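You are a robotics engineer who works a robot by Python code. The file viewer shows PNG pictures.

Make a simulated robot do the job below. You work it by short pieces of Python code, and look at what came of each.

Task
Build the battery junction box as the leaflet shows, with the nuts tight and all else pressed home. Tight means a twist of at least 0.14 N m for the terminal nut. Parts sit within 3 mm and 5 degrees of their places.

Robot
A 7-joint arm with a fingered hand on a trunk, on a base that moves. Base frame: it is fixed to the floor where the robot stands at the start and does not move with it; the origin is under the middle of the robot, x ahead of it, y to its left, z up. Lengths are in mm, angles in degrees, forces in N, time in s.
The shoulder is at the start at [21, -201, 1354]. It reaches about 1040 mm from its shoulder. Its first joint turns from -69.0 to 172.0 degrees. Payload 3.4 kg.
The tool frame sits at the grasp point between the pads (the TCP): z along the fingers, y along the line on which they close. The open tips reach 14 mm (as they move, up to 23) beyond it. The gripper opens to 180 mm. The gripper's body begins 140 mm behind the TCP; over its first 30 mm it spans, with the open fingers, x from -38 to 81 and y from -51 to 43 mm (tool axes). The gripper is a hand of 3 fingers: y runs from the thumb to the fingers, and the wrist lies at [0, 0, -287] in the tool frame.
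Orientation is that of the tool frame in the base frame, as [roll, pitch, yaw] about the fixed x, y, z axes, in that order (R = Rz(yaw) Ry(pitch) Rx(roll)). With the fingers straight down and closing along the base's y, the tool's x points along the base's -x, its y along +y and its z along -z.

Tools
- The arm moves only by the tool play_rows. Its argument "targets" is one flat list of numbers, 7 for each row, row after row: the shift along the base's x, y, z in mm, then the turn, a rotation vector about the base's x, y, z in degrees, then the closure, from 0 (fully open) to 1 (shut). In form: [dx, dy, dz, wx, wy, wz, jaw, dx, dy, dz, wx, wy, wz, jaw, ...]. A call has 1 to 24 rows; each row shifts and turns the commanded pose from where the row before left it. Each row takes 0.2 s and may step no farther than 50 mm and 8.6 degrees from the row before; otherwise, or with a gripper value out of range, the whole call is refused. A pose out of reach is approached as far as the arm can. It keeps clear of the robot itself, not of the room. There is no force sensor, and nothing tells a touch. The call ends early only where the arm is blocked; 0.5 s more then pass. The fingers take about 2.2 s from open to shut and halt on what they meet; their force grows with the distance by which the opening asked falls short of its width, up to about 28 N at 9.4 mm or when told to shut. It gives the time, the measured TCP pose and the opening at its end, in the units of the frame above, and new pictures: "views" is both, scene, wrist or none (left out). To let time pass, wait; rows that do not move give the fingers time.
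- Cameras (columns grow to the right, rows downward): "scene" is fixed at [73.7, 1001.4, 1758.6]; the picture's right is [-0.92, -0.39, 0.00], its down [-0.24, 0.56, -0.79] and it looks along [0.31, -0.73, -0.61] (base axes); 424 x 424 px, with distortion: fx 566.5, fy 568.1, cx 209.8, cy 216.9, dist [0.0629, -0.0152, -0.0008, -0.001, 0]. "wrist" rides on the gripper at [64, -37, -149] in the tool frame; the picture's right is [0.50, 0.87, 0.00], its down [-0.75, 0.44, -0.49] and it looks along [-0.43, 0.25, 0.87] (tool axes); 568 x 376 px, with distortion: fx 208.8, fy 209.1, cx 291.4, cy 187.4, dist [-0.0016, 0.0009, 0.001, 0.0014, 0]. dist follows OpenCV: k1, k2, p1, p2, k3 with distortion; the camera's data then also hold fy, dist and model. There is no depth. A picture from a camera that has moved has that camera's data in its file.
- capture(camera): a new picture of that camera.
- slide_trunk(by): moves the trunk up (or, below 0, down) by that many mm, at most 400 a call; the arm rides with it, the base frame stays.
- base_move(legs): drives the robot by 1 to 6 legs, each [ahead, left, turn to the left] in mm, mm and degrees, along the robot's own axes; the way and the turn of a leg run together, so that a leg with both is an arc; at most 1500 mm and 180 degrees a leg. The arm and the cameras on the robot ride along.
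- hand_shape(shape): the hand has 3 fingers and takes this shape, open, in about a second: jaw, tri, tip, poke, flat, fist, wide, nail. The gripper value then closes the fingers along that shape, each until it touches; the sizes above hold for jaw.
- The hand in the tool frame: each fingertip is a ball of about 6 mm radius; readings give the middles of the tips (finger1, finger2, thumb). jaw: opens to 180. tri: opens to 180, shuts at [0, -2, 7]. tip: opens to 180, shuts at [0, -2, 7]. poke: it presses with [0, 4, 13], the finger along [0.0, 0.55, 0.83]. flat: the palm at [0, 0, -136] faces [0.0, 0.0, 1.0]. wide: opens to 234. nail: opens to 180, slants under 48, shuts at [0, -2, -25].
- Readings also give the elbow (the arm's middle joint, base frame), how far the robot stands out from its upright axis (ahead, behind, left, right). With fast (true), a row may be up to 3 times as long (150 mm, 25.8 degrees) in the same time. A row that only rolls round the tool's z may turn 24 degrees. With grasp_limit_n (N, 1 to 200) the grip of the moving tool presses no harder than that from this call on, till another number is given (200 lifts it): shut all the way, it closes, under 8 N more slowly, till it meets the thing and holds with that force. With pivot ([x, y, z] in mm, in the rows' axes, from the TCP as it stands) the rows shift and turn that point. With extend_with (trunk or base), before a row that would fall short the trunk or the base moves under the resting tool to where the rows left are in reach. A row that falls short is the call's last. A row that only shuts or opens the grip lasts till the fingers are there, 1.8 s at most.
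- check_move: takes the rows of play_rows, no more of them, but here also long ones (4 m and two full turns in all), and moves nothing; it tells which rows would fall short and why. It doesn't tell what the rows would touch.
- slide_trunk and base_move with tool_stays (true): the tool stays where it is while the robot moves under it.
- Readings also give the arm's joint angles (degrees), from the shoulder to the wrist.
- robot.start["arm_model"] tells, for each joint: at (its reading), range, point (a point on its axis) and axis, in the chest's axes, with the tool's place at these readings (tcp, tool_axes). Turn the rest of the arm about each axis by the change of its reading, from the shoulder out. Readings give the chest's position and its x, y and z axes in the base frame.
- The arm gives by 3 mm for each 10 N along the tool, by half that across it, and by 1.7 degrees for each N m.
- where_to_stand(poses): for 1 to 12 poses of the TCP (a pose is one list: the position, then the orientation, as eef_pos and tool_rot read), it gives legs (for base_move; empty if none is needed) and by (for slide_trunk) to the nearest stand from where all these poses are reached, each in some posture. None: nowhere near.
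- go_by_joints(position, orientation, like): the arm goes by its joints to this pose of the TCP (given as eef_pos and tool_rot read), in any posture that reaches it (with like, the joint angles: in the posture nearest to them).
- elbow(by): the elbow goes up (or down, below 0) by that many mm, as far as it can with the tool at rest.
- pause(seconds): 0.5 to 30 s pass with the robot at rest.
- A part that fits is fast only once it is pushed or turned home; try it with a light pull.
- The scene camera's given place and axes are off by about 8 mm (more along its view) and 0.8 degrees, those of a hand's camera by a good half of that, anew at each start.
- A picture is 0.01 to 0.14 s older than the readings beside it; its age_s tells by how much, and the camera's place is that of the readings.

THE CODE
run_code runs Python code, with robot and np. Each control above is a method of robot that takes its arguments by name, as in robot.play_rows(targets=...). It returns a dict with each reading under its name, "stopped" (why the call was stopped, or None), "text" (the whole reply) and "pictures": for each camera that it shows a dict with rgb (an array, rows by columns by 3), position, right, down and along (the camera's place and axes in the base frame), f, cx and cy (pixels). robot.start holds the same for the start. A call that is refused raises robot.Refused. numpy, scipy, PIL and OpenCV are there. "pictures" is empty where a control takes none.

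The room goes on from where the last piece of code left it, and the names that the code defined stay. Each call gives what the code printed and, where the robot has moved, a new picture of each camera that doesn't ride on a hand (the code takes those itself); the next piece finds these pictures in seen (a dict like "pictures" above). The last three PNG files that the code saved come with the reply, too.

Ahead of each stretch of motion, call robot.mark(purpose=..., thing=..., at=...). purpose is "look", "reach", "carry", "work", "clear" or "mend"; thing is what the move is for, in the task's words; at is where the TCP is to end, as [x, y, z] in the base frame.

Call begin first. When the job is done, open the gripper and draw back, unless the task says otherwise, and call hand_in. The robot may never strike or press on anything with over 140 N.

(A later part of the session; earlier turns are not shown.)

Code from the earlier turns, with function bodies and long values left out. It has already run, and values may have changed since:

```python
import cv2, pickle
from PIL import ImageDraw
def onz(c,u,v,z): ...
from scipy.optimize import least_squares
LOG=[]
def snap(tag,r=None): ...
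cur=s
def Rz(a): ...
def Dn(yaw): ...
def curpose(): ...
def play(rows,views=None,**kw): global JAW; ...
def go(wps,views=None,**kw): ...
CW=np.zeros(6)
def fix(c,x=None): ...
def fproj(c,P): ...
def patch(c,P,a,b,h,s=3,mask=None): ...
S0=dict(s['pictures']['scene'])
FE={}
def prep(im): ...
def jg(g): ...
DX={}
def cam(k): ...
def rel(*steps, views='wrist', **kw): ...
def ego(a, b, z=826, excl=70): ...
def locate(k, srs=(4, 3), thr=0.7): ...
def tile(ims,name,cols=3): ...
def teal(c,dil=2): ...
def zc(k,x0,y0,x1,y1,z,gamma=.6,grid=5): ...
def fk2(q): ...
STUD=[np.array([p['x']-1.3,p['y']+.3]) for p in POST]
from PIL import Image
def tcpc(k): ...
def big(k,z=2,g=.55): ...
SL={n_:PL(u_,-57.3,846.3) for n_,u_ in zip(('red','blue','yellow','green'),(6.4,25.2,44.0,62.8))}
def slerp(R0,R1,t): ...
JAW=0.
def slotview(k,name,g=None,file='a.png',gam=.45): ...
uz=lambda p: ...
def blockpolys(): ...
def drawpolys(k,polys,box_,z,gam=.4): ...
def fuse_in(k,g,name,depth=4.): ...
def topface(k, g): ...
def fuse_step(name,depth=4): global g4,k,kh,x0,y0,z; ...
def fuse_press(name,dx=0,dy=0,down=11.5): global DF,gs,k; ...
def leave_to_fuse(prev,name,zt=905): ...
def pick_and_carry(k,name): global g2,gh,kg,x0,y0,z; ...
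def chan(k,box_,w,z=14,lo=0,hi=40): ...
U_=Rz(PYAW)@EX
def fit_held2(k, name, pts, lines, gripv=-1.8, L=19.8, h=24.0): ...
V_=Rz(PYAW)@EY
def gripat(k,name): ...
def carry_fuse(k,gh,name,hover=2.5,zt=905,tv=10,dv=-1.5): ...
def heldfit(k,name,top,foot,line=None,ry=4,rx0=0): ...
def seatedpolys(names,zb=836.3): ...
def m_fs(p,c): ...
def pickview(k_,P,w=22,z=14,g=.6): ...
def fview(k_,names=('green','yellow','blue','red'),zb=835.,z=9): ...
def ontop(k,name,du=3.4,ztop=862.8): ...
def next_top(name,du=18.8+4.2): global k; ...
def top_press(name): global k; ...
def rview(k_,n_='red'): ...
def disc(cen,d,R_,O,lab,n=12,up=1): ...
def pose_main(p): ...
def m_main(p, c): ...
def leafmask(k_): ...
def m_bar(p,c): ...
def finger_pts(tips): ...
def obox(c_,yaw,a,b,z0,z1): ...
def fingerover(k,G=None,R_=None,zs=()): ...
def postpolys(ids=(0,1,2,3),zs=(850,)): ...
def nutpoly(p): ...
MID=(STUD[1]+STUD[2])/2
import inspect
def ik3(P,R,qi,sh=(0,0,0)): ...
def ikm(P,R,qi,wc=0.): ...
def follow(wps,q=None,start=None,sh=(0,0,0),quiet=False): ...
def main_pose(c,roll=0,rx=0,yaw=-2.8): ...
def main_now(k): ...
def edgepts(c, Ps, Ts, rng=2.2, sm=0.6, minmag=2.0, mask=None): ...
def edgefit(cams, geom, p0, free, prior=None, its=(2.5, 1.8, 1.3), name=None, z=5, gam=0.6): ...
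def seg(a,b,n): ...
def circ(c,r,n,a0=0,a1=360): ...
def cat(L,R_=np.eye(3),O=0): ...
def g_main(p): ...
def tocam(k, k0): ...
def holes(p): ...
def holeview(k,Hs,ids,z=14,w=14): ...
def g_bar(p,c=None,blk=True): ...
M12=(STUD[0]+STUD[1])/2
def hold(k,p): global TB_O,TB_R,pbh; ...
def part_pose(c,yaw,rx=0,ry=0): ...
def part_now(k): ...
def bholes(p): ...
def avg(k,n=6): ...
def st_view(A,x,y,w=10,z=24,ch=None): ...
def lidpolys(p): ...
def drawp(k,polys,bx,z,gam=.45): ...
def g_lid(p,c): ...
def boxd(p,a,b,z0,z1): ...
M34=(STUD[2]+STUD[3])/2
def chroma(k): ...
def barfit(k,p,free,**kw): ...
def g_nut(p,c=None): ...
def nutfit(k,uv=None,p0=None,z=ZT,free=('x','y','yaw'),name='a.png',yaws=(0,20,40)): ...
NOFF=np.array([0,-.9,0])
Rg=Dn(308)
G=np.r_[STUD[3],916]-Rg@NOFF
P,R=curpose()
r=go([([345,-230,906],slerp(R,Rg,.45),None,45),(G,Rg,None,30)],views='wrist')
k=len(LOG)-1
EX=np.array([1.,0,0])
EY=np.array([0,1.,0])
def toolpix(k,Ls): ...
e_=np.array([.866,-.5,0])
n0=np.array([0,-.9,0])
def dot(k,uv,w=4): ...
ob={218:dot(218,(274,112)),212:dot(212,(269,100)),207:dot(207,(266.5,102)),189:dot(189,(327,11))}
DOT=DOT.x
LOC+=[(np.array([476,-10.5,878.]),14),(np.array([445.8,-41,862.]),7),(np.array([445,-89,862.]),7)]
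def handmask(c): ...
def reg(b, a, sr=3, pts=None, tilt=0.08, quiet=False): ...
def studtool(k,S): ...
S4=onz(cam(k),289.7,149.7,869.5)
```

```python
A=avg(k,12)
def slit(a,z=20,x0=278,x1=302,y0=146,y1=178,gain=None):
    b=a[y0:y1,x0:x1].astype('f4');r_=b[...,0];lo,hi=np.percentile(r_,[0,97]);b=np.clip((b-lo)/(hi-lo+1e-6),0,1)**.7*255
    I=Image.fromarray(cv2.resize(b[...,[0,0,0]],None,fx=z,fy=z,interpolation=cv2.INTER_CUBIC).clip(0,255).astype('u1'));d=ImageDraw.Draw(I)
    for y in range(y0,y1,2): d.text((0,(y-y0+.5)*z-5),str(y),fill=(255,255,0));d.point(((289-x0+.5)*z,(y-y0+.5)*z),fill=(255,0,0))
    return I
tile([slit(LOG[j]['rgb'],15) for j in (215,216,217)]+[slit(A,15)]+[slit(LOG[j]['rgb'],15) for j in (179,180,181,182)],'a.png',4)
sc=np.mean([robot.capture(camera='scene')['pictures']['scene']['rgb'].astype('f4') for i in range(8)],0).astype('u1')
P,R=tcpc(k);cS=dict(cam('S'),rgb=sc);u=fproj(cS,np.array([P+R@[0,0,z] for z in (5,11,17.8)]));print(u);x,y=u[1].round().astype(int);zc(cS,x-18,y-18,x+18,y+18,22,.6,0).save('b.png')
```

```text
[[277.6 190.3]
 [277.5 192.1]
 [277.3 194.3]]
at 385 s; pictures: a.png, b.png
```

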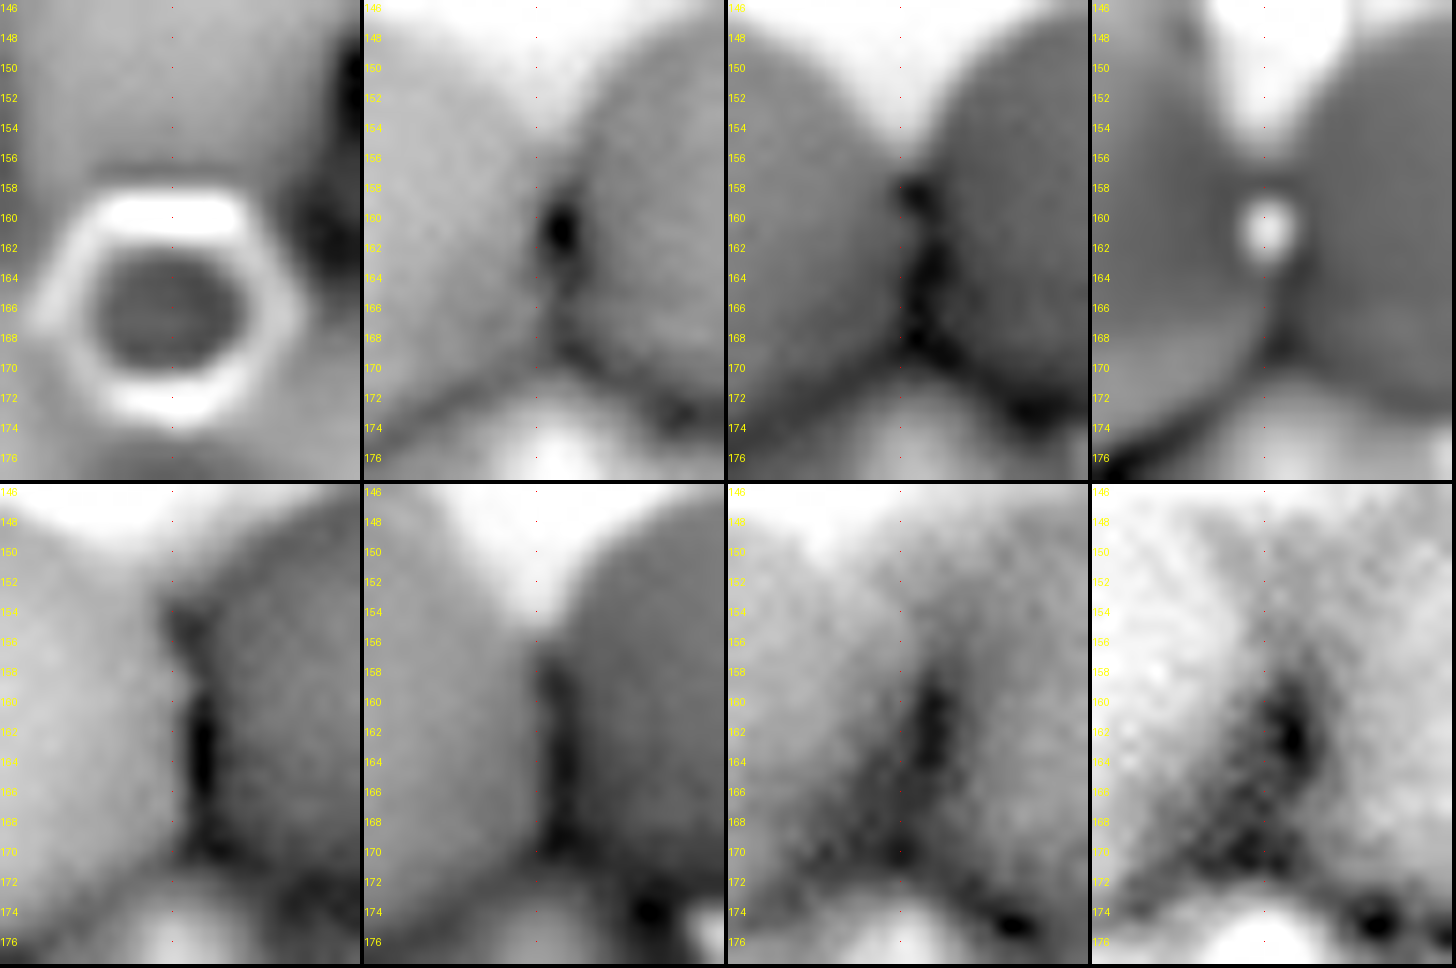

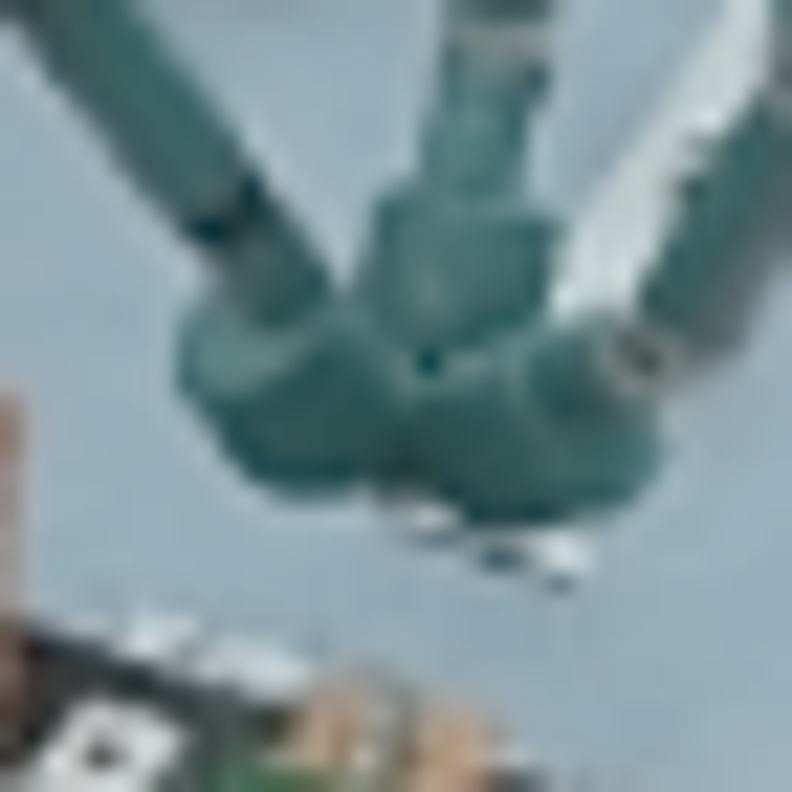

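```python
sc=np.mean([robot.capture(camera='scene')['pictures']['scene']['rgb'].astype('f4') for i in range(24)],0);bg=S0['rgb'].astype('f4')
x0,y0,x1,y1=266,182,290,204;g_=np.median(sc[150:230,230:350]/(bg[150:230,230:350]+1),axis=(0,1));print(g_)
def up(a,z=26):
    I=Image.fromarray(cv2.resize(np.clip(a,0,255).astype('f4'),None,fx=z,fy=z,interpolation=cv2.INTER_NEAREST).astype('u1'));d=ImageDraw.Draw(I)
    for y in range(y0,y1,2): d.text((0,(y-y0+.5)*z-5),str(y),fill=(255,255,0))
    for x in range(x0,x1,2): d.text(((x-x0+.2)*z,0),str(x),fill=(255,255,0))
    return I
a=sc[y0:y1,x0:x1];b=bg[y0:y1,x0:x1]*g_
tile([up(255*(a/255)**.6),up(255*(b/255)**.6),up((128+4*(a[...,0]-a[...,1]+15))[...,None].repeat(3,2))],'a.png',3)
P,R=tcpc(k);e2=Rz(98)@EX
for nm,c0,zt in (('H1',[0,-.9],6.4),('H2',[-1.5,0],11),('H0',[0,-.9],11)):
    C=P+R@[*c0,zt];print(nm,fproj(cS,np.array([C+6.6*e2,C+6.6*e2-[0,0,6.8]])).round(1).tolist())
print('tips',fproj(cS,np.array(cur['fingertips'])@R.T+P).round(1).tolist())
```

```text
[1. 1. 1.]
H1 [[276.8, 192.2], [276.6, 194.3]]
H2 [[277.2, 193.9], [277.0, 196.0]]
H0 [[276.7, 193.6], [276.5, 195.7]]
tips [[278.2, 188.8], [279.4, 190.9], [275.3, 190.6]]
at 385 s; pictures: a.png
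```

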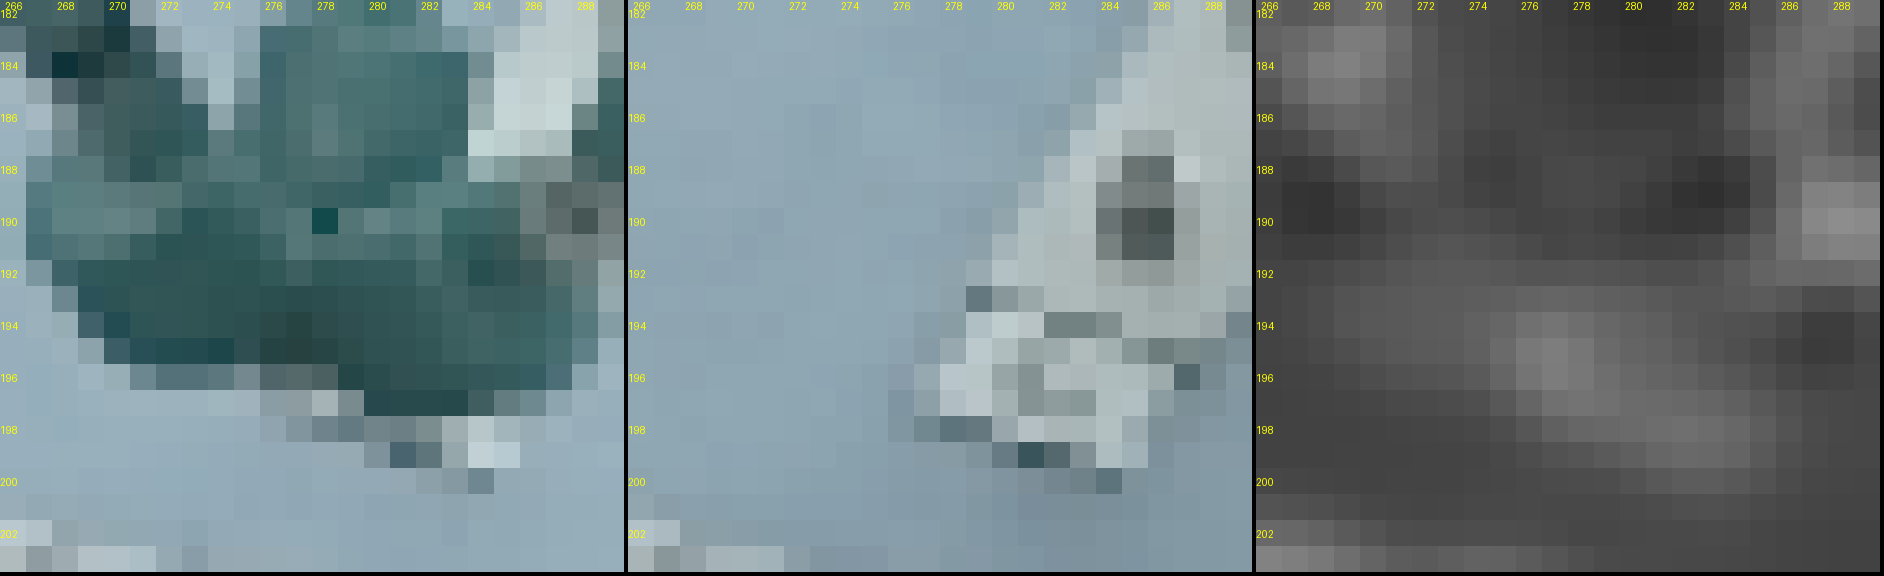

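```python
NOFF=np.array([.3,-.9,17.8]);S4=np.array([387.15,-169.9,869.5]);kh=k
def nuterr(k,S):
    P,R=tcpc(k);return S-(P+R@NOFF)
e=nuterr(k,S4);print(e)
r=rel((e[0],e[1],e[2]+2.5+8,0,None,1),(0,0,-8,0,None,1));snap('nut B low',r);k=len(LOG)-1;A=avg(k,4);reg(k,kh);print(nuterr(k,S4))
tile([zc(k,255,105,325,185,8,.6,0),slit(A)],'b.png',2)
```

```text
[ -0.8  -0.8 -29.3]
t 385.9 pos [384.3, -170.9, 889.6] rot [-180.0, 0.1, -52.1] gap 11.6 stop None q [43.2, 54.9, -69.7, 119.5, 58.2, -86.0, -156.7]
   tips [[5.6, 3.6, 4.8], [-4.6, 3.1, 4.6], [0.2, -6.5, 5.0]]
pic 219 nut B low [ 454.  -198.2 1039.5]
reg 219<-218 n 16 med 0.33 TCP [385.7, -169.64, 891.11]
[ 0.6 -0.6 -3.8]
at 386 s; pictures: scene, b.png
```

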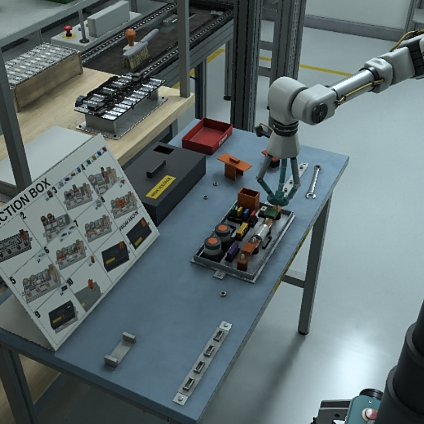

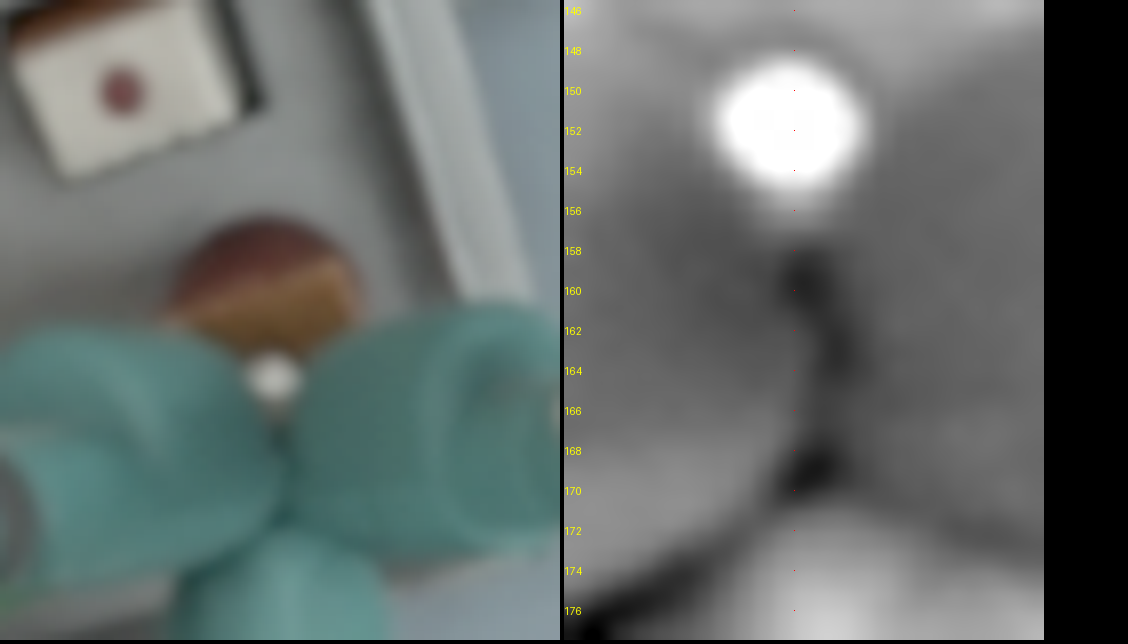

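```python
def blob(k,x0=282,x1=297,y0=136,y1=156):
    a=LOG[k]['rgb'].astype('f4')[y0:y1,x0:x1,2];a=cv2.resize(a,None,fx=8,fy=8,interpolation=cv2.INTER_CUBIC);lo=np.median(a[:12]);hi=a.max();m=a>(lo+hi)/2
    ys=np.where(m.any(1))[0];yt=ys[0];xs=np.where(m[yt+16])[0];return np.array([x0+(xs.mean()+.5)/8-.5,y0+yt/8-.5])
for j in (kh,k):
    u=blob(j);print(j,u,onz(cam(j),*u,855.5),onz(cam(j),*dot(j,fproj(cam(j),DOT[None])[0]),DOT[2]),tcpc(j)[0],DX[j])
```

```text
218 [290.2 141.5] [ 390.3 -171.6  855.5] [ 422.3 -167.2  847.9] [ 387.  -169.4  916.6] [-0.3  0.   1.1 -0.   0.  -0. ]
219 [288.8 149.5] [ 390.3 -171.3  855.5] [ 422.  -166.5  847.9] [ 385.7 -169.6  891.1] [-1.1  0.6 -0.9 -0.   0.2 -0. ]
at 386 s; pictures: none, as the robot has not moved
```

```python
r=rel((.7,-.3,-1.5,0,None,1),(0,0,-4,0,None,2));snap('nut B on stud',r);k=len(LOG)-1;A=avg(k,4);reg(k,k-1);print(nuterr(k,S4));ego(k-1,k,z=840);u=blob(k);print(u,onz(cam(k),*u,855.5))
tile([zc(k,255,105,325,185,8,.6,0),slit(A)],'b.png',2)
```

```text
t 386.9 pos [385.9, -170.7, 883.9] rot [-180.0, 0.1, -52.1] gap 11.8 stop None q [42.9, 54.8, -69.8, 118.8, 57.8, -85.4, -157.0]
   tips [[5.6, 3.6, 4.8], [-4.6, 3.1, 4.6], [0.2, -6.5, 5.0]]
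pic 220 nut B on stud [ 454.  -199.4 1033.6]
reg 220<-219 n 18 med 0.11 TCP [386.63, -170.14, 886.1]
[-0.4 -0.   1.2]
ego 219->220 TCP shift [0.8, -0.58, -5.1] turn [-0.04, 0.17, -0.02] n 113 med 0.14
code329:3: RuntimeWarning: Mean of empty slice.
  ys=np.where(m.any(1))[0];yt=ys[0];xs=np.where(m[yt+16])[0];return np.array([x0+(xs.mean()+.5)/8-.5,y0+yt/8-.5])
numpy/_core/_methods.py:144: RuntimeWarning: invalid value encountered in scalar divide
  ret = ret.dtype.type(ret / rcount)
[  nan 135.5] [nan nan nan]
at 387 s; pictures: scene, b.png
```

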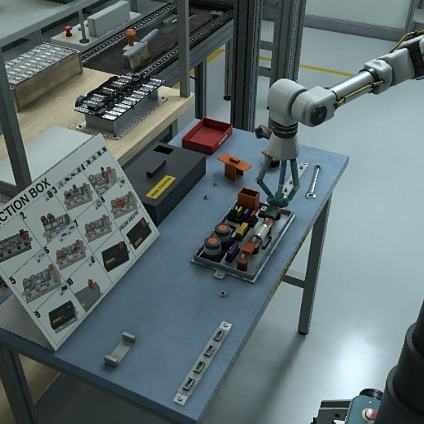

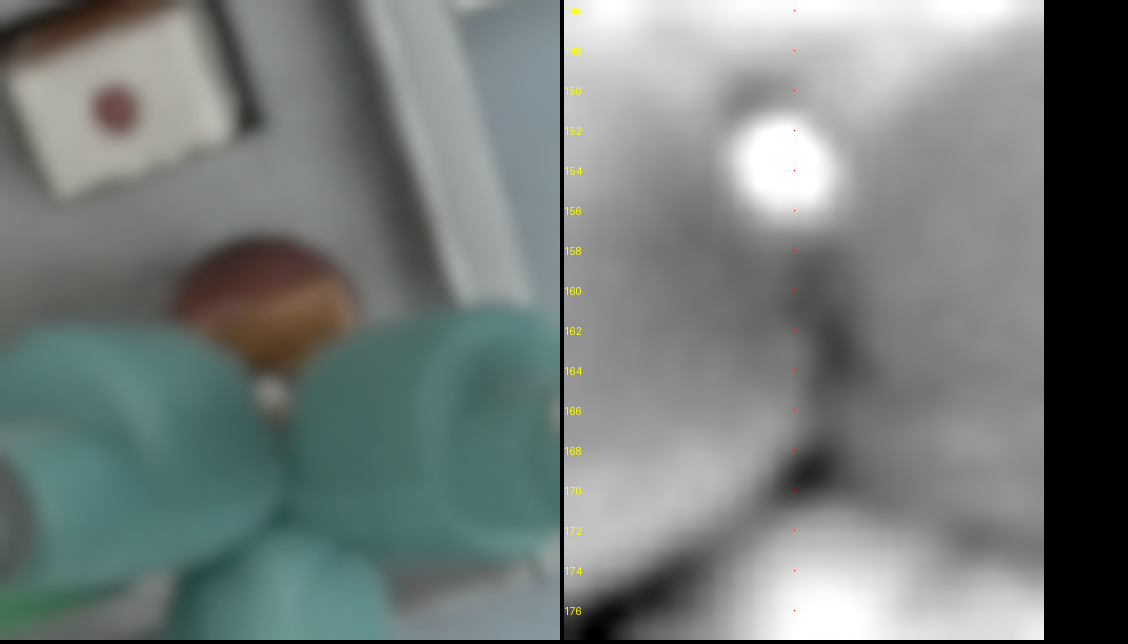

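```python
r=rel((0,0,-4,0,None,2));snap('nut B deeper',r);k=len(LOG)-1;A=avg(k,3);reg(k,k-1);print(nuterr(k,S4));ego(k-1,k,z=840)
tile([zc(k,255,105,325,185,8,.6,0),slit(A)],'b.png',2)
```

```text
t 387.7 pos [385.3, -170.6, 880.9] rot [-180.0, 0.1, -52.1] gap 11.7 stop None q [42.6, 54.6, -70.1, 118.4, 57.4, -85.0, -157.1]
   tips [[5.6, 3.6, 4.8], [-6.4, 2.9, 4.9], [0.4, -7.6, 5.1]]
pic 221 nut B deeper [ 453.2 -200.  1029. ]
reg 221<-220 n 17 med 0.07 TCP [386.22, -170.07, 882.2]
[ 0.1 -0.1  5.1]
ego 220->221 TCP shift [-0.05, -0.06, -3.96] turn [0.03, 0.19, -0.02] n 104 med 0.10
at 388 s; pictures: scene, b.png
```

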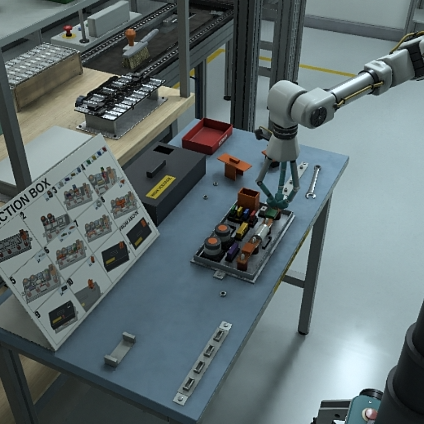

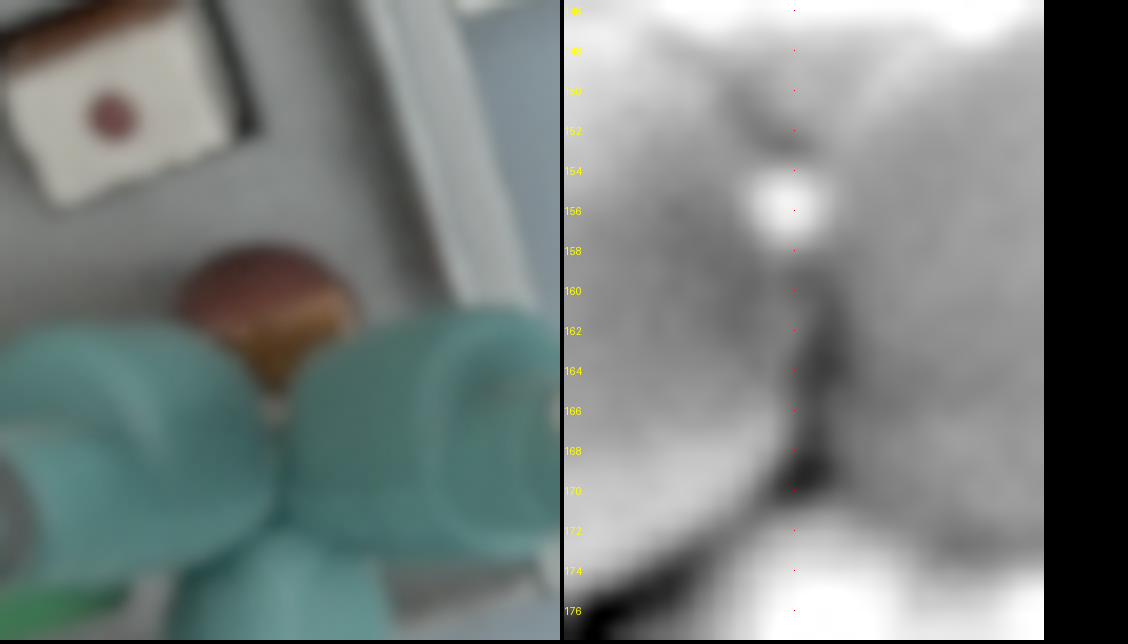

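```python
r=rel((0,0,-3,0,None,2));snap('nut B deeper2',r);k=len(LOG)-1;A=avg(k,3);reg(k,k-1);print(nuterr(k,S4));ego(k-1,k,z=840)
tile([zc(k,255,115,325,195,8,.5,0),slit(A)],'b.png',2)
```

```text
t 388.4 pos [386.8, -171.3, 881.6] rot [-180.0, 0.0, -52.1] gap 13.8 stop None q [42.6, 54.5, -70.1, 118.1, 57.3, -84.8, -157.3]
   tips [[4.8, 3.1, 5.6], [-7.3, 2.5, 5.9], [0.4, -7.6, 5.1]]
pic 222 nut B deeper2 [ 455.  -199.1 1027.4]
reg 222<-221 n 17 med 0.05 TCP [387.22, -170.89, 880.61]
[-1.   0.8  6.7]
ego 221->222 TCP shift [0.68, -0.49, -1.34] turn [0.04, 0.17, -0.04] n 109 med 0.09
at 388 s; pictures: scene, b.png
```

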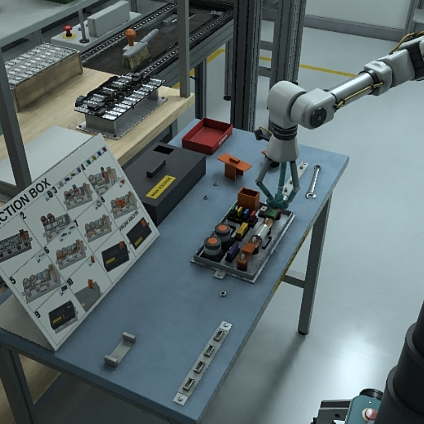

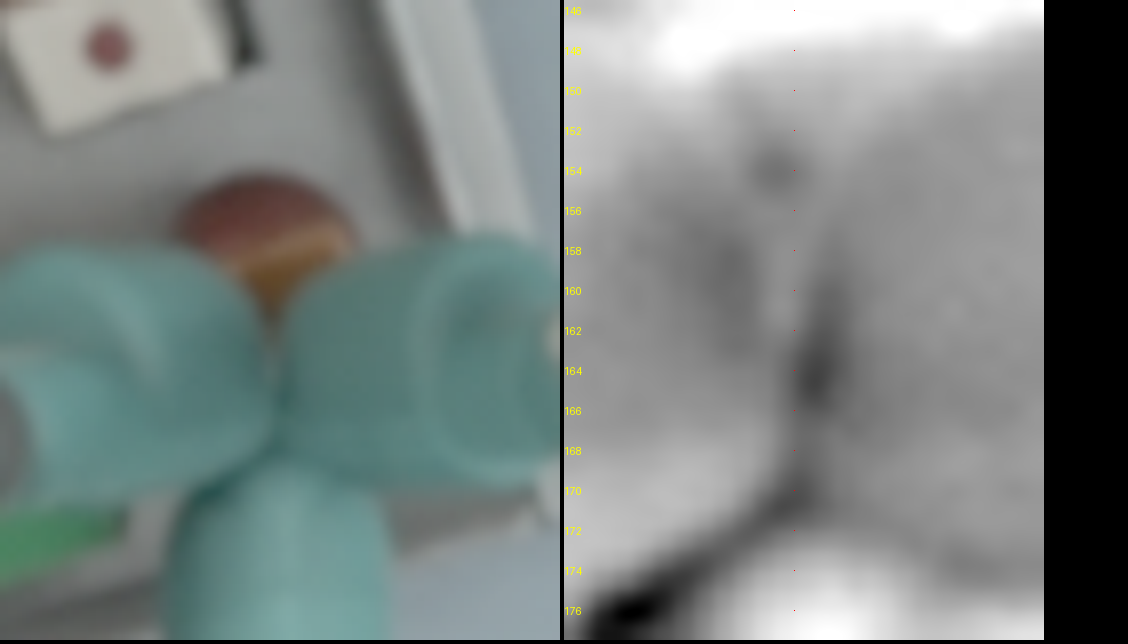

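```python
def roll(deg,dz=0,jaw=None,step=23.9,views='wrist',pre=(),post=(),**kw):
    n=int(np.ceil(abs(deg)/step));j=JAW if jaw is None else jaw
    rows=list(pre)+[[0,0,dz/n,0,0,deg/n,j] for i in range(n)]+list(post);return play(rows,views,**kw)
robot.mark(purpose='work',thing='terminal nut',at=[387.,-170.,881.])
r=roll(-300);snap('nut B turned',r);k=len(LOG)-1;locate(k);print(tcpc(k)[0]);big(k).save('c.png')
r=rel((0,0,1.5,0,jg(16),1),(0,0,0,0,jg(27),1));snap('nut B let go',r);k=len(LOG)-1;A=avg(k,4)
tile([zc(j,250,125,330,205,9,.55,0) for j in (k-1,k)],'b.png',2)
```

```text
t 391.6 pos [386.4, -171.8, 877.5] rot [-179.7, 0.0, 7.7] gap 12.4 stop None q [17.9, 38.2, -35.6, 116.2, 42.6, -104.1, 127.5]
   tips [[6.7, 3.0, 4.8], [-5.4, 3.5, 5.8], [0.4, -7.6, 5.1]]
pic 223 nut B turned [ 444.1 -127.2 1027.5]
locate 223 [0.46, -0.47, -0.11, 0.03, 0.02, 0.02] pc1:0.1
[ 386.4 -171.6  877.6]
t 392.7 pos [388.1, -173.5, 877.8] rot [-179.8, -0.1, 7.7] gap 26.9 stop None q [17.9, 38.2, -35.6, 116.2, 42.6, -104.2, 127.4]
   tips [[17.6, 9.8, 6.9], [-16.4, 9.9, 6.9], [0.4, -19.0, 5.9]]
pic 224 nut B let go [ 444.3 -128.  1028.5]
at 393 s; pictures: scene, c.png, b.png
```

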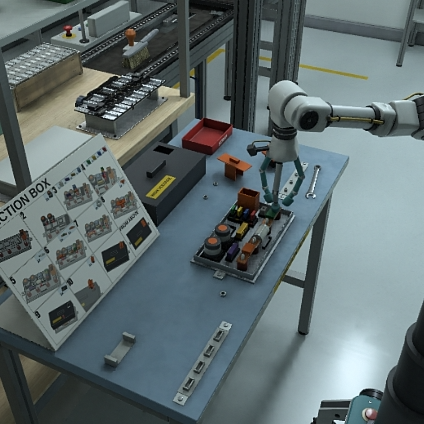

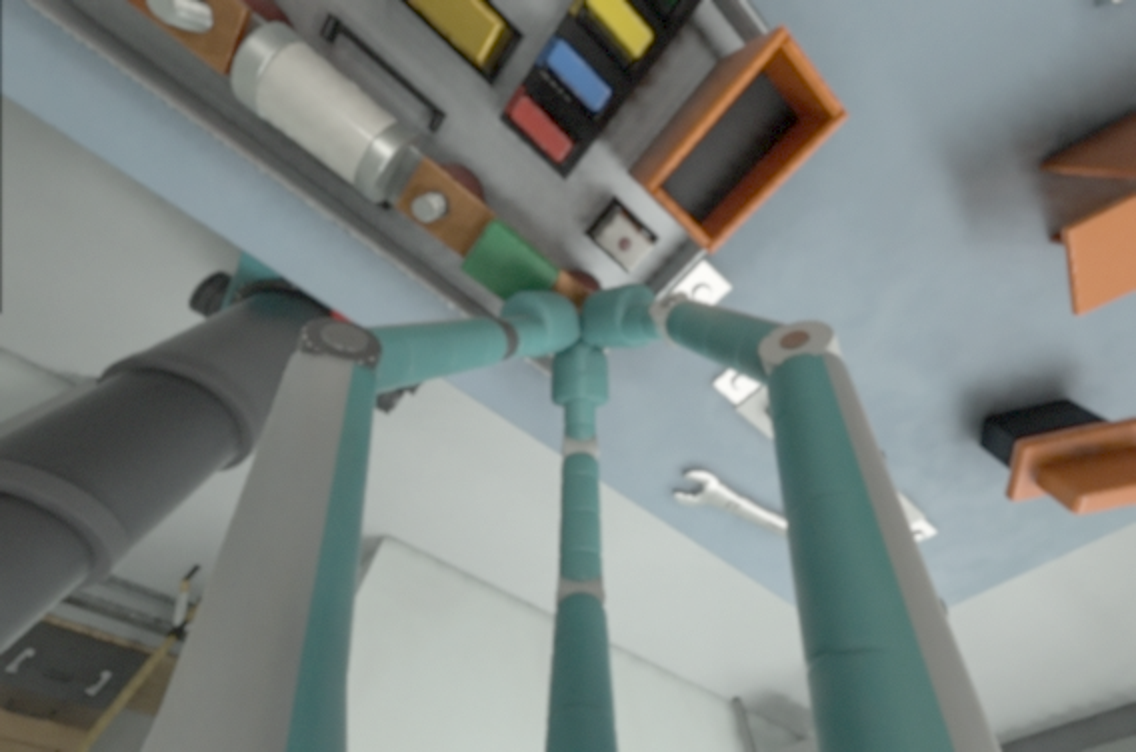

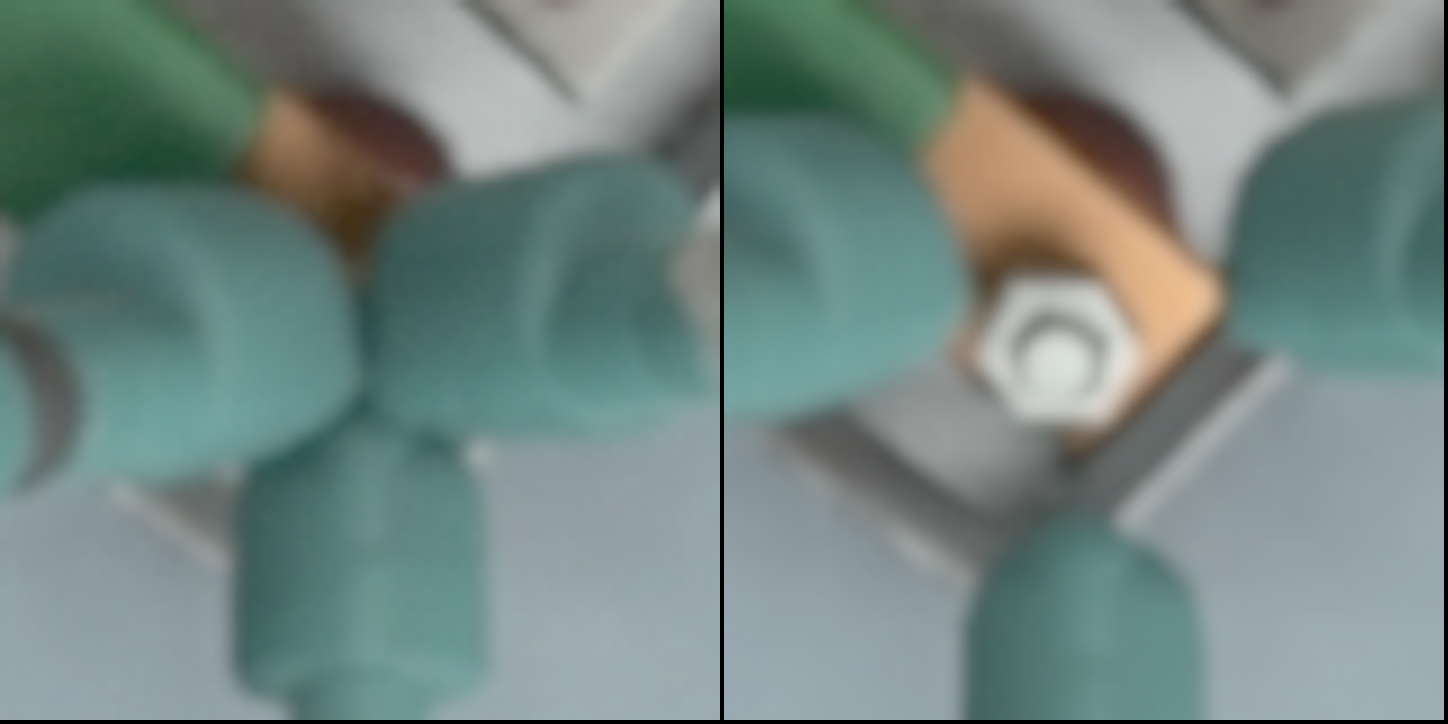

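```python
LOC+=[(np.r_[STUD[2],869.5],4.5),(np.r_[STUD[1],869.5],4.5),(np.r_[M34+[0,15],863.5],7),(np.r_[STUD[2]+[0,8],855.],9),(np.r_[MID,863.5],14),(np.r_[M12+[0,-16],865.5],8),(np.r_[M12+[0,16],865.5],8),(np.r_[M34+[0,-15],863.5],7)]
def studnut(k,i,p0=None,yaws=(0,20,40),name='a.png',S=None):
    # nut on stud i: height and angle; the stud foot is taken from the bar's edges in the same picture
    c=cam(k);S=STUD[i] if S is None else S;best=[]
    for z0 in ((856,859,862) if p0 is None else (p0['z'],)):
        for y0 in yaws:
            p=dict(x=S[0],y=S[1],z=z0,yaw=y0,af=13.2,h=6.8,d=8.3);g=lambda p,j:[a[:30] for a in g_nut(p,c)]
            import io as _io,contextlib
            with contextlib.redirect_stdout(_io.StringIO()): q=edgefit([c],g,p,['x','y','z','yaw'],its=(2.2,1.6,1.2),prior={'x':(S[0],.15),'y':(S[1],.15)})
            M=edgepts(c,*g(q,0),1.0);e=((fproj(c,g(q,0)[0])-M[0])*M[1]).sum(1);best.append(((M[2]/(1+(e/.3)**2)).sum(),q))
    q=max(best,key=lambda t:t[0])[1];return edgefit([c],g,q,['x','y','z','yaw'],its=(1.2,),name=name,z=14,prior={'x':(S[0],.15),'y':(S[1],.15)})
reg(k,218,sr=4);reg(k,212,sr=4);print(onz(cam(k),*dot(k,fproj(cam(k),DOT[None])[0]),DOT[2]),DOT)
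n4=studnut(k,3,S=S4);drawpolys(k,postpolys([2,3]),(190,80,330,190),7,.6).save('b.png');print(fproj(cam(k),np.array([S4])))
```

```text
reg: too few 2
reg 224<-212 n 4 med 0.47 TCP [387.12, -173.21, 876.77]
[ 421.3 -167.4  847.9] [ 421.9 -167.4  847.9]
x=387.18(0.23) y=-169.99(0.18) z=861.09(0.67) yaw=10.05(4.41) med 0.16
[[286.8 164.5]]
at 393 s; pictures: a.png, b.png
```

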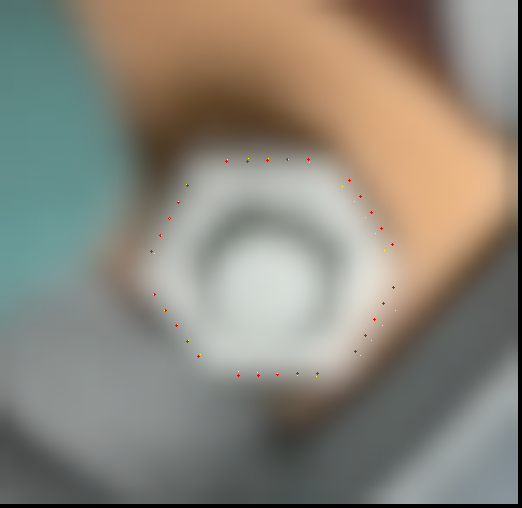

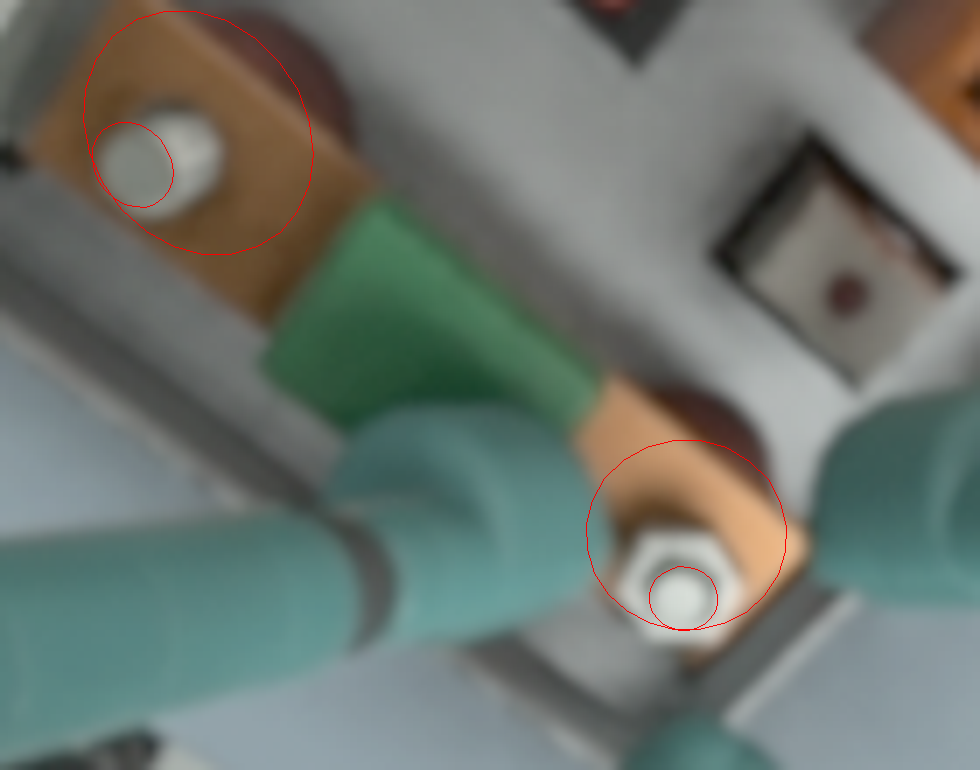

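```python
r=roll(300,pre=[[0,1,3.5,0,0,0,jg(24)]],jaw=jg(22));snap('wound back',r);k=len(LOG)-1;A=avg(k,3);reg(k,222);reg(k,219)
n4=studnut(k,3,S=S4,p0=n4);zc(k,250,115,330,195,9,.55,0).save('b.png');print(fproj(cam(k),np.array([S4])),studtool(k,S4))
```

```text
t 396.1 pos [386.0, -172.3, 882.7] rot [179.7, 0.2, -51.8] gap 22.5 stop None q [52.3, 56.5, -81.6, 118.7, 60.5, -80.0, -154.5]
   tips [[14.9, 8.8, 6.8], [-15.3, 8.1, 6.7], [0.0, -18.5, 6.9]]
pic 225 wound back [ 455.1 -197.9 1031.1]
reg 225<-222 n 18 med 0.07 TCP [386.62, -170.65, 883.28]
reg 225<-219 n 18 med 0.18 TCP [386.64, -170.68, 883.36]
x=387.21(0.27) y=-168.99(0.25) z=860.17(0.74) yaw=6.53(4.24) med 0.13
[[288.6 164. ]] [-0.3 -1.  13.8]
at 396 s; pictures: scene, a.png, b.png
```

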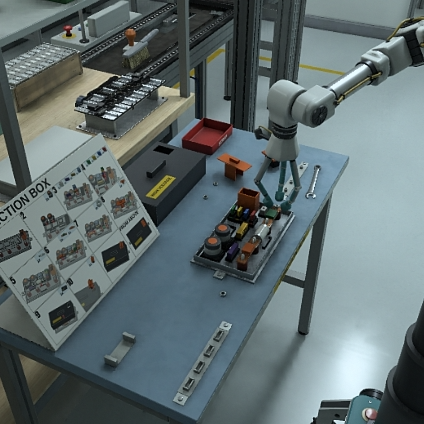

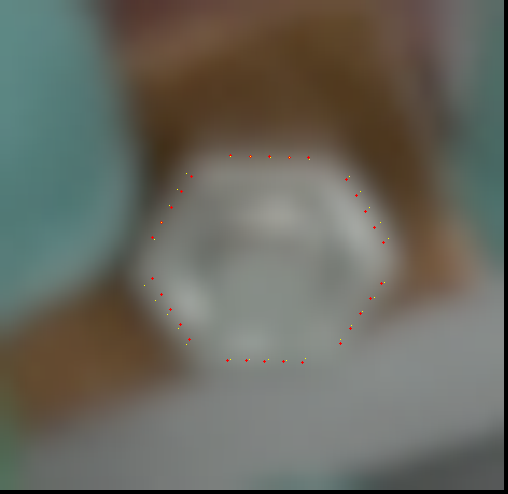

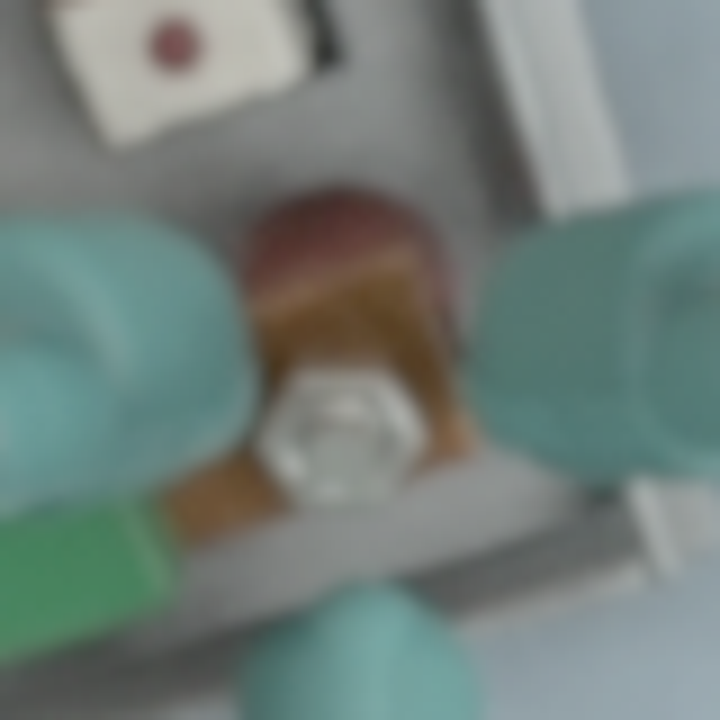

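```python
r=rel((.4,1.0,-4,0,jg(19),1),(0,0,-3.6,0,None,1),(0,0,0,0,jg(6),1),grasp_limit_n=10);snap('nut B grip2',r);k=len(LOG)-1;reg(k,k-1)
r=roll(-300,dz=-2.5);snap('nut B turned2',r);k=len(LOG)-1;reg(k,223)
r=rel((0,0,1.5,0,jg(16),1),(0,0,2,0,jg(24),1));snap('nut B let go2',r);k=len(LOG)-1;A=avg(k,4);reg(k,224)
tile([zc(j,250,125,330,205,6,.55,0) for j in (k-2,k-1,k)],'b.png',3);n4=studnut(k,3,S=S4)
```

```text
t 398.1 pos [386.8, -170.0, 878.0] rot [179.8, 0.1, -51.9] gap 10.1 stop None q [51.9, 56.1, -81.7, 118.1, 60.1, -79.5, -154.5]
   tips [[6.8, 3.1, 5.0], [-6.6, 3.0, 4.6], [1.2, -6.4, 4.9]]
pic 226 nut B grip2 [ 455.3 -198.7 1026.5]
reg 226<-225 n 18 med 0.05 TCP [387.36, -169.59, 878.98]
t 401.3 pos [388.0, -170.0, 876.1] rot [-179.9, -0.1, 8.2] gap 11.0 stop None q [17.3, 36.7, -34.7, 115.6, 41.1, -105.0, 126.0]
   tips [[6.8, 3.1, 5.0], [-6.6, 3.0, 4.6], [1.2, -6.4, 4.9]]
pic 227 nut B turned2 [ 444.  -124.5 1026.2]
reg 227<-223 n 13 med 0.17 TCP [387.29, -169.94, 875.46]
t 402.3 pos [386.8, -171.3, 875.5] rot [-179.9, 0.0, 8.1] gap 24.1 stop None q [17.1, 36.7, -34.5, 115.8, 41.1, -105.1, 126.2]
   tips [[17.4, 10.4, 6.9], [-16.9, 10.0, 7.1], [-0.1, -16.3, 7.1]]
pic 228 nut B let go2 [ 445.1 -126.9 1026.4]
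reg 228<-224 n 12 med 0.07 TCP [386.69, -172.23, 874.41]
x=387.19(0.25) y=-170.14(0.22) z=860.01(0.72) yaw=10.27(4.06) med 0.18
at 402 s; pictures: scene, b.png, a.png
```

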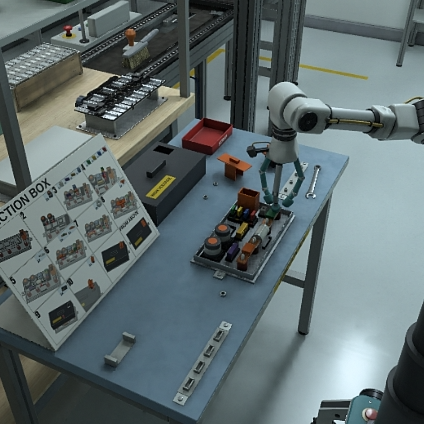

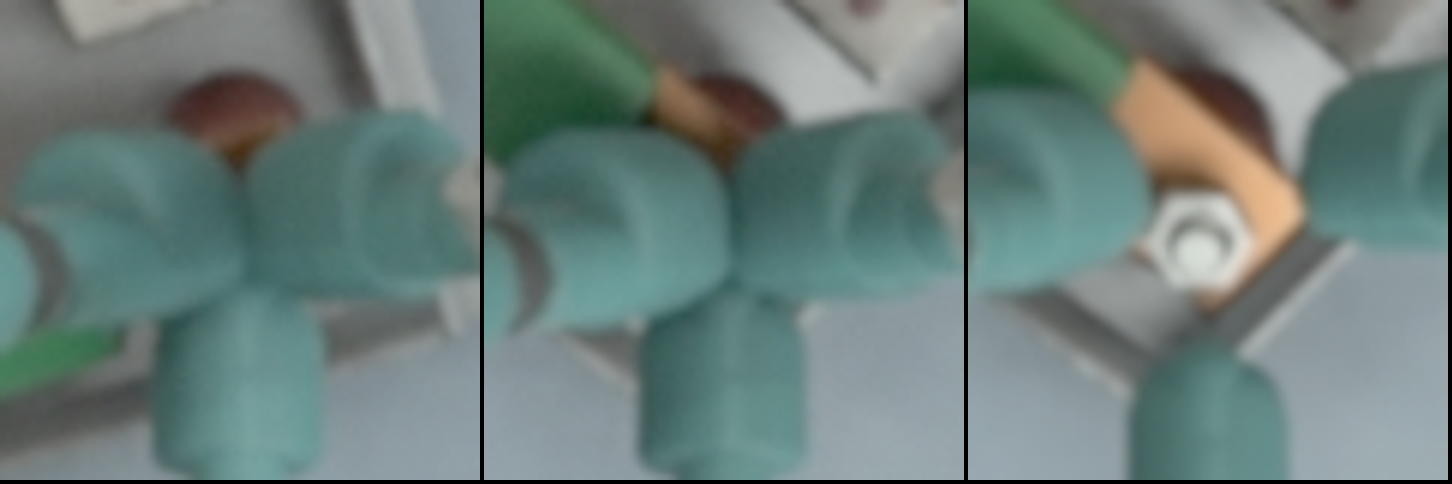

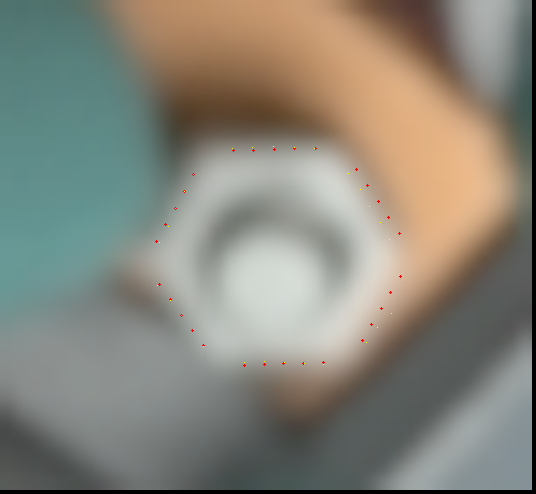

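```python
def rollrows(deg,d=(0,0,0),j=None,j0=None):
    n=int(np.ceil(abs(deg)/23.9));j0=j if j0 is None else j0;return [[d[0]/n,d[1]/n,d[2]/n,0,0,deg/n,j0+(j-j0)*min(1,(i+1)/2)] for i in range(n)]
def stroke(tag,up,down,comp=(.4,1.8,1.0),deg=300,lim=10,back=None,corr=(0,0),rise=3.5,look=True):
    global k
    rows=[[0,0,up,0,0,0,jg(18)]] if up else []
    rows+=rollrows(back or deg,(corr[0],corr[1],0),jg(18))+[[0,0,-down/2,0,0,0,jg(18)]]*2+[[0,0,0,0,0,0,jg(6)]]
    r=play(rows,'wrist',grasp_limit_n=lim);snap(tag+' grip',r)
    r=play(rollrows(-deg,comp,jg(6)),'wrist');snap(tag+' turned',r)
    r=play([[0,0,rise*.4,0,0,0,jg(14)],[0,0,rise*.6,0,0,0,jg(24)]],'wrist');snap(tag+' open',r);k=len(LOG)-1;avg(k,2)
stroke('B3',5.5,7.6);reg(k,228);n4=studnut(k,3,S=S4,p0=n4,yaws=(0,20,40));print(studtool(k,S4));reg(k-2,226);reg(k-1,227)
tile([zc(j,250,125,330,205,6,.55,0) for j in (k-2,k-1,k)],'b.png',3)
```

```text
t 407.1 pos [386.6, -169.5, 873.3] rot [179.6, 0.1, -52.2] gap 11.2 stop None q [53.3, 56.0, -84.1, 117.7, 60.1, -78.4, -153.7]
   tips [[8.0, 4.9, 7.3], [-9.2, 4.7, 7.3], [0.0, -10.4, 5.7]]
pic 229 B3 grip [ 456.2 -198.1 1021.7]
t 410.3 pos [387.3, -170.3, 876.0] rot [-180.0, 0.2, 7.5] gap 10.9 stop None q [19.1, 39.0, -37.9, 115.9, 43.3, -103.2, 129.0]
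   tips [[5.9, 3.6, 6.2], [-6.4, 3.9, 5.0], [0.2, -6.0, 4.2]]
pic 230 B3 turned [ 445.3 -124.6 1025.6]
t 411.3 pos [386.8, -169.1, 877.7] rot [-179.9, 0.1, 7.8] gap 25.6 stop None q [19.3, 39.1, -37.8, 116.3, 43.6, -103.6, 128.9]
   tips [[16.2, 9.6, 6.4], [-15.8, 8.8, 6.8], [0.1, -16.4, 6.4]]
pic 231 B3 open [ 445.3 -123.5 1028. ]
reg 231<-228 n 12 med 0.13 TCP [386.78, -169.44, 877.68]
x=387.16(0.22) y=-170.03(0.21) z=858.98(0.68) yaw=7.56(3.75) med 0.14
[0.4 0.6 8.2]
reg 229<-226 n 18 med 0.07 TCP [386.97, -169.68, 874.49]
reg 230<-227 n 13 med 0.11 TCP [387.25, -169.51, 875.08]
at 411 s; pictures: scene, a.png, b.png
```

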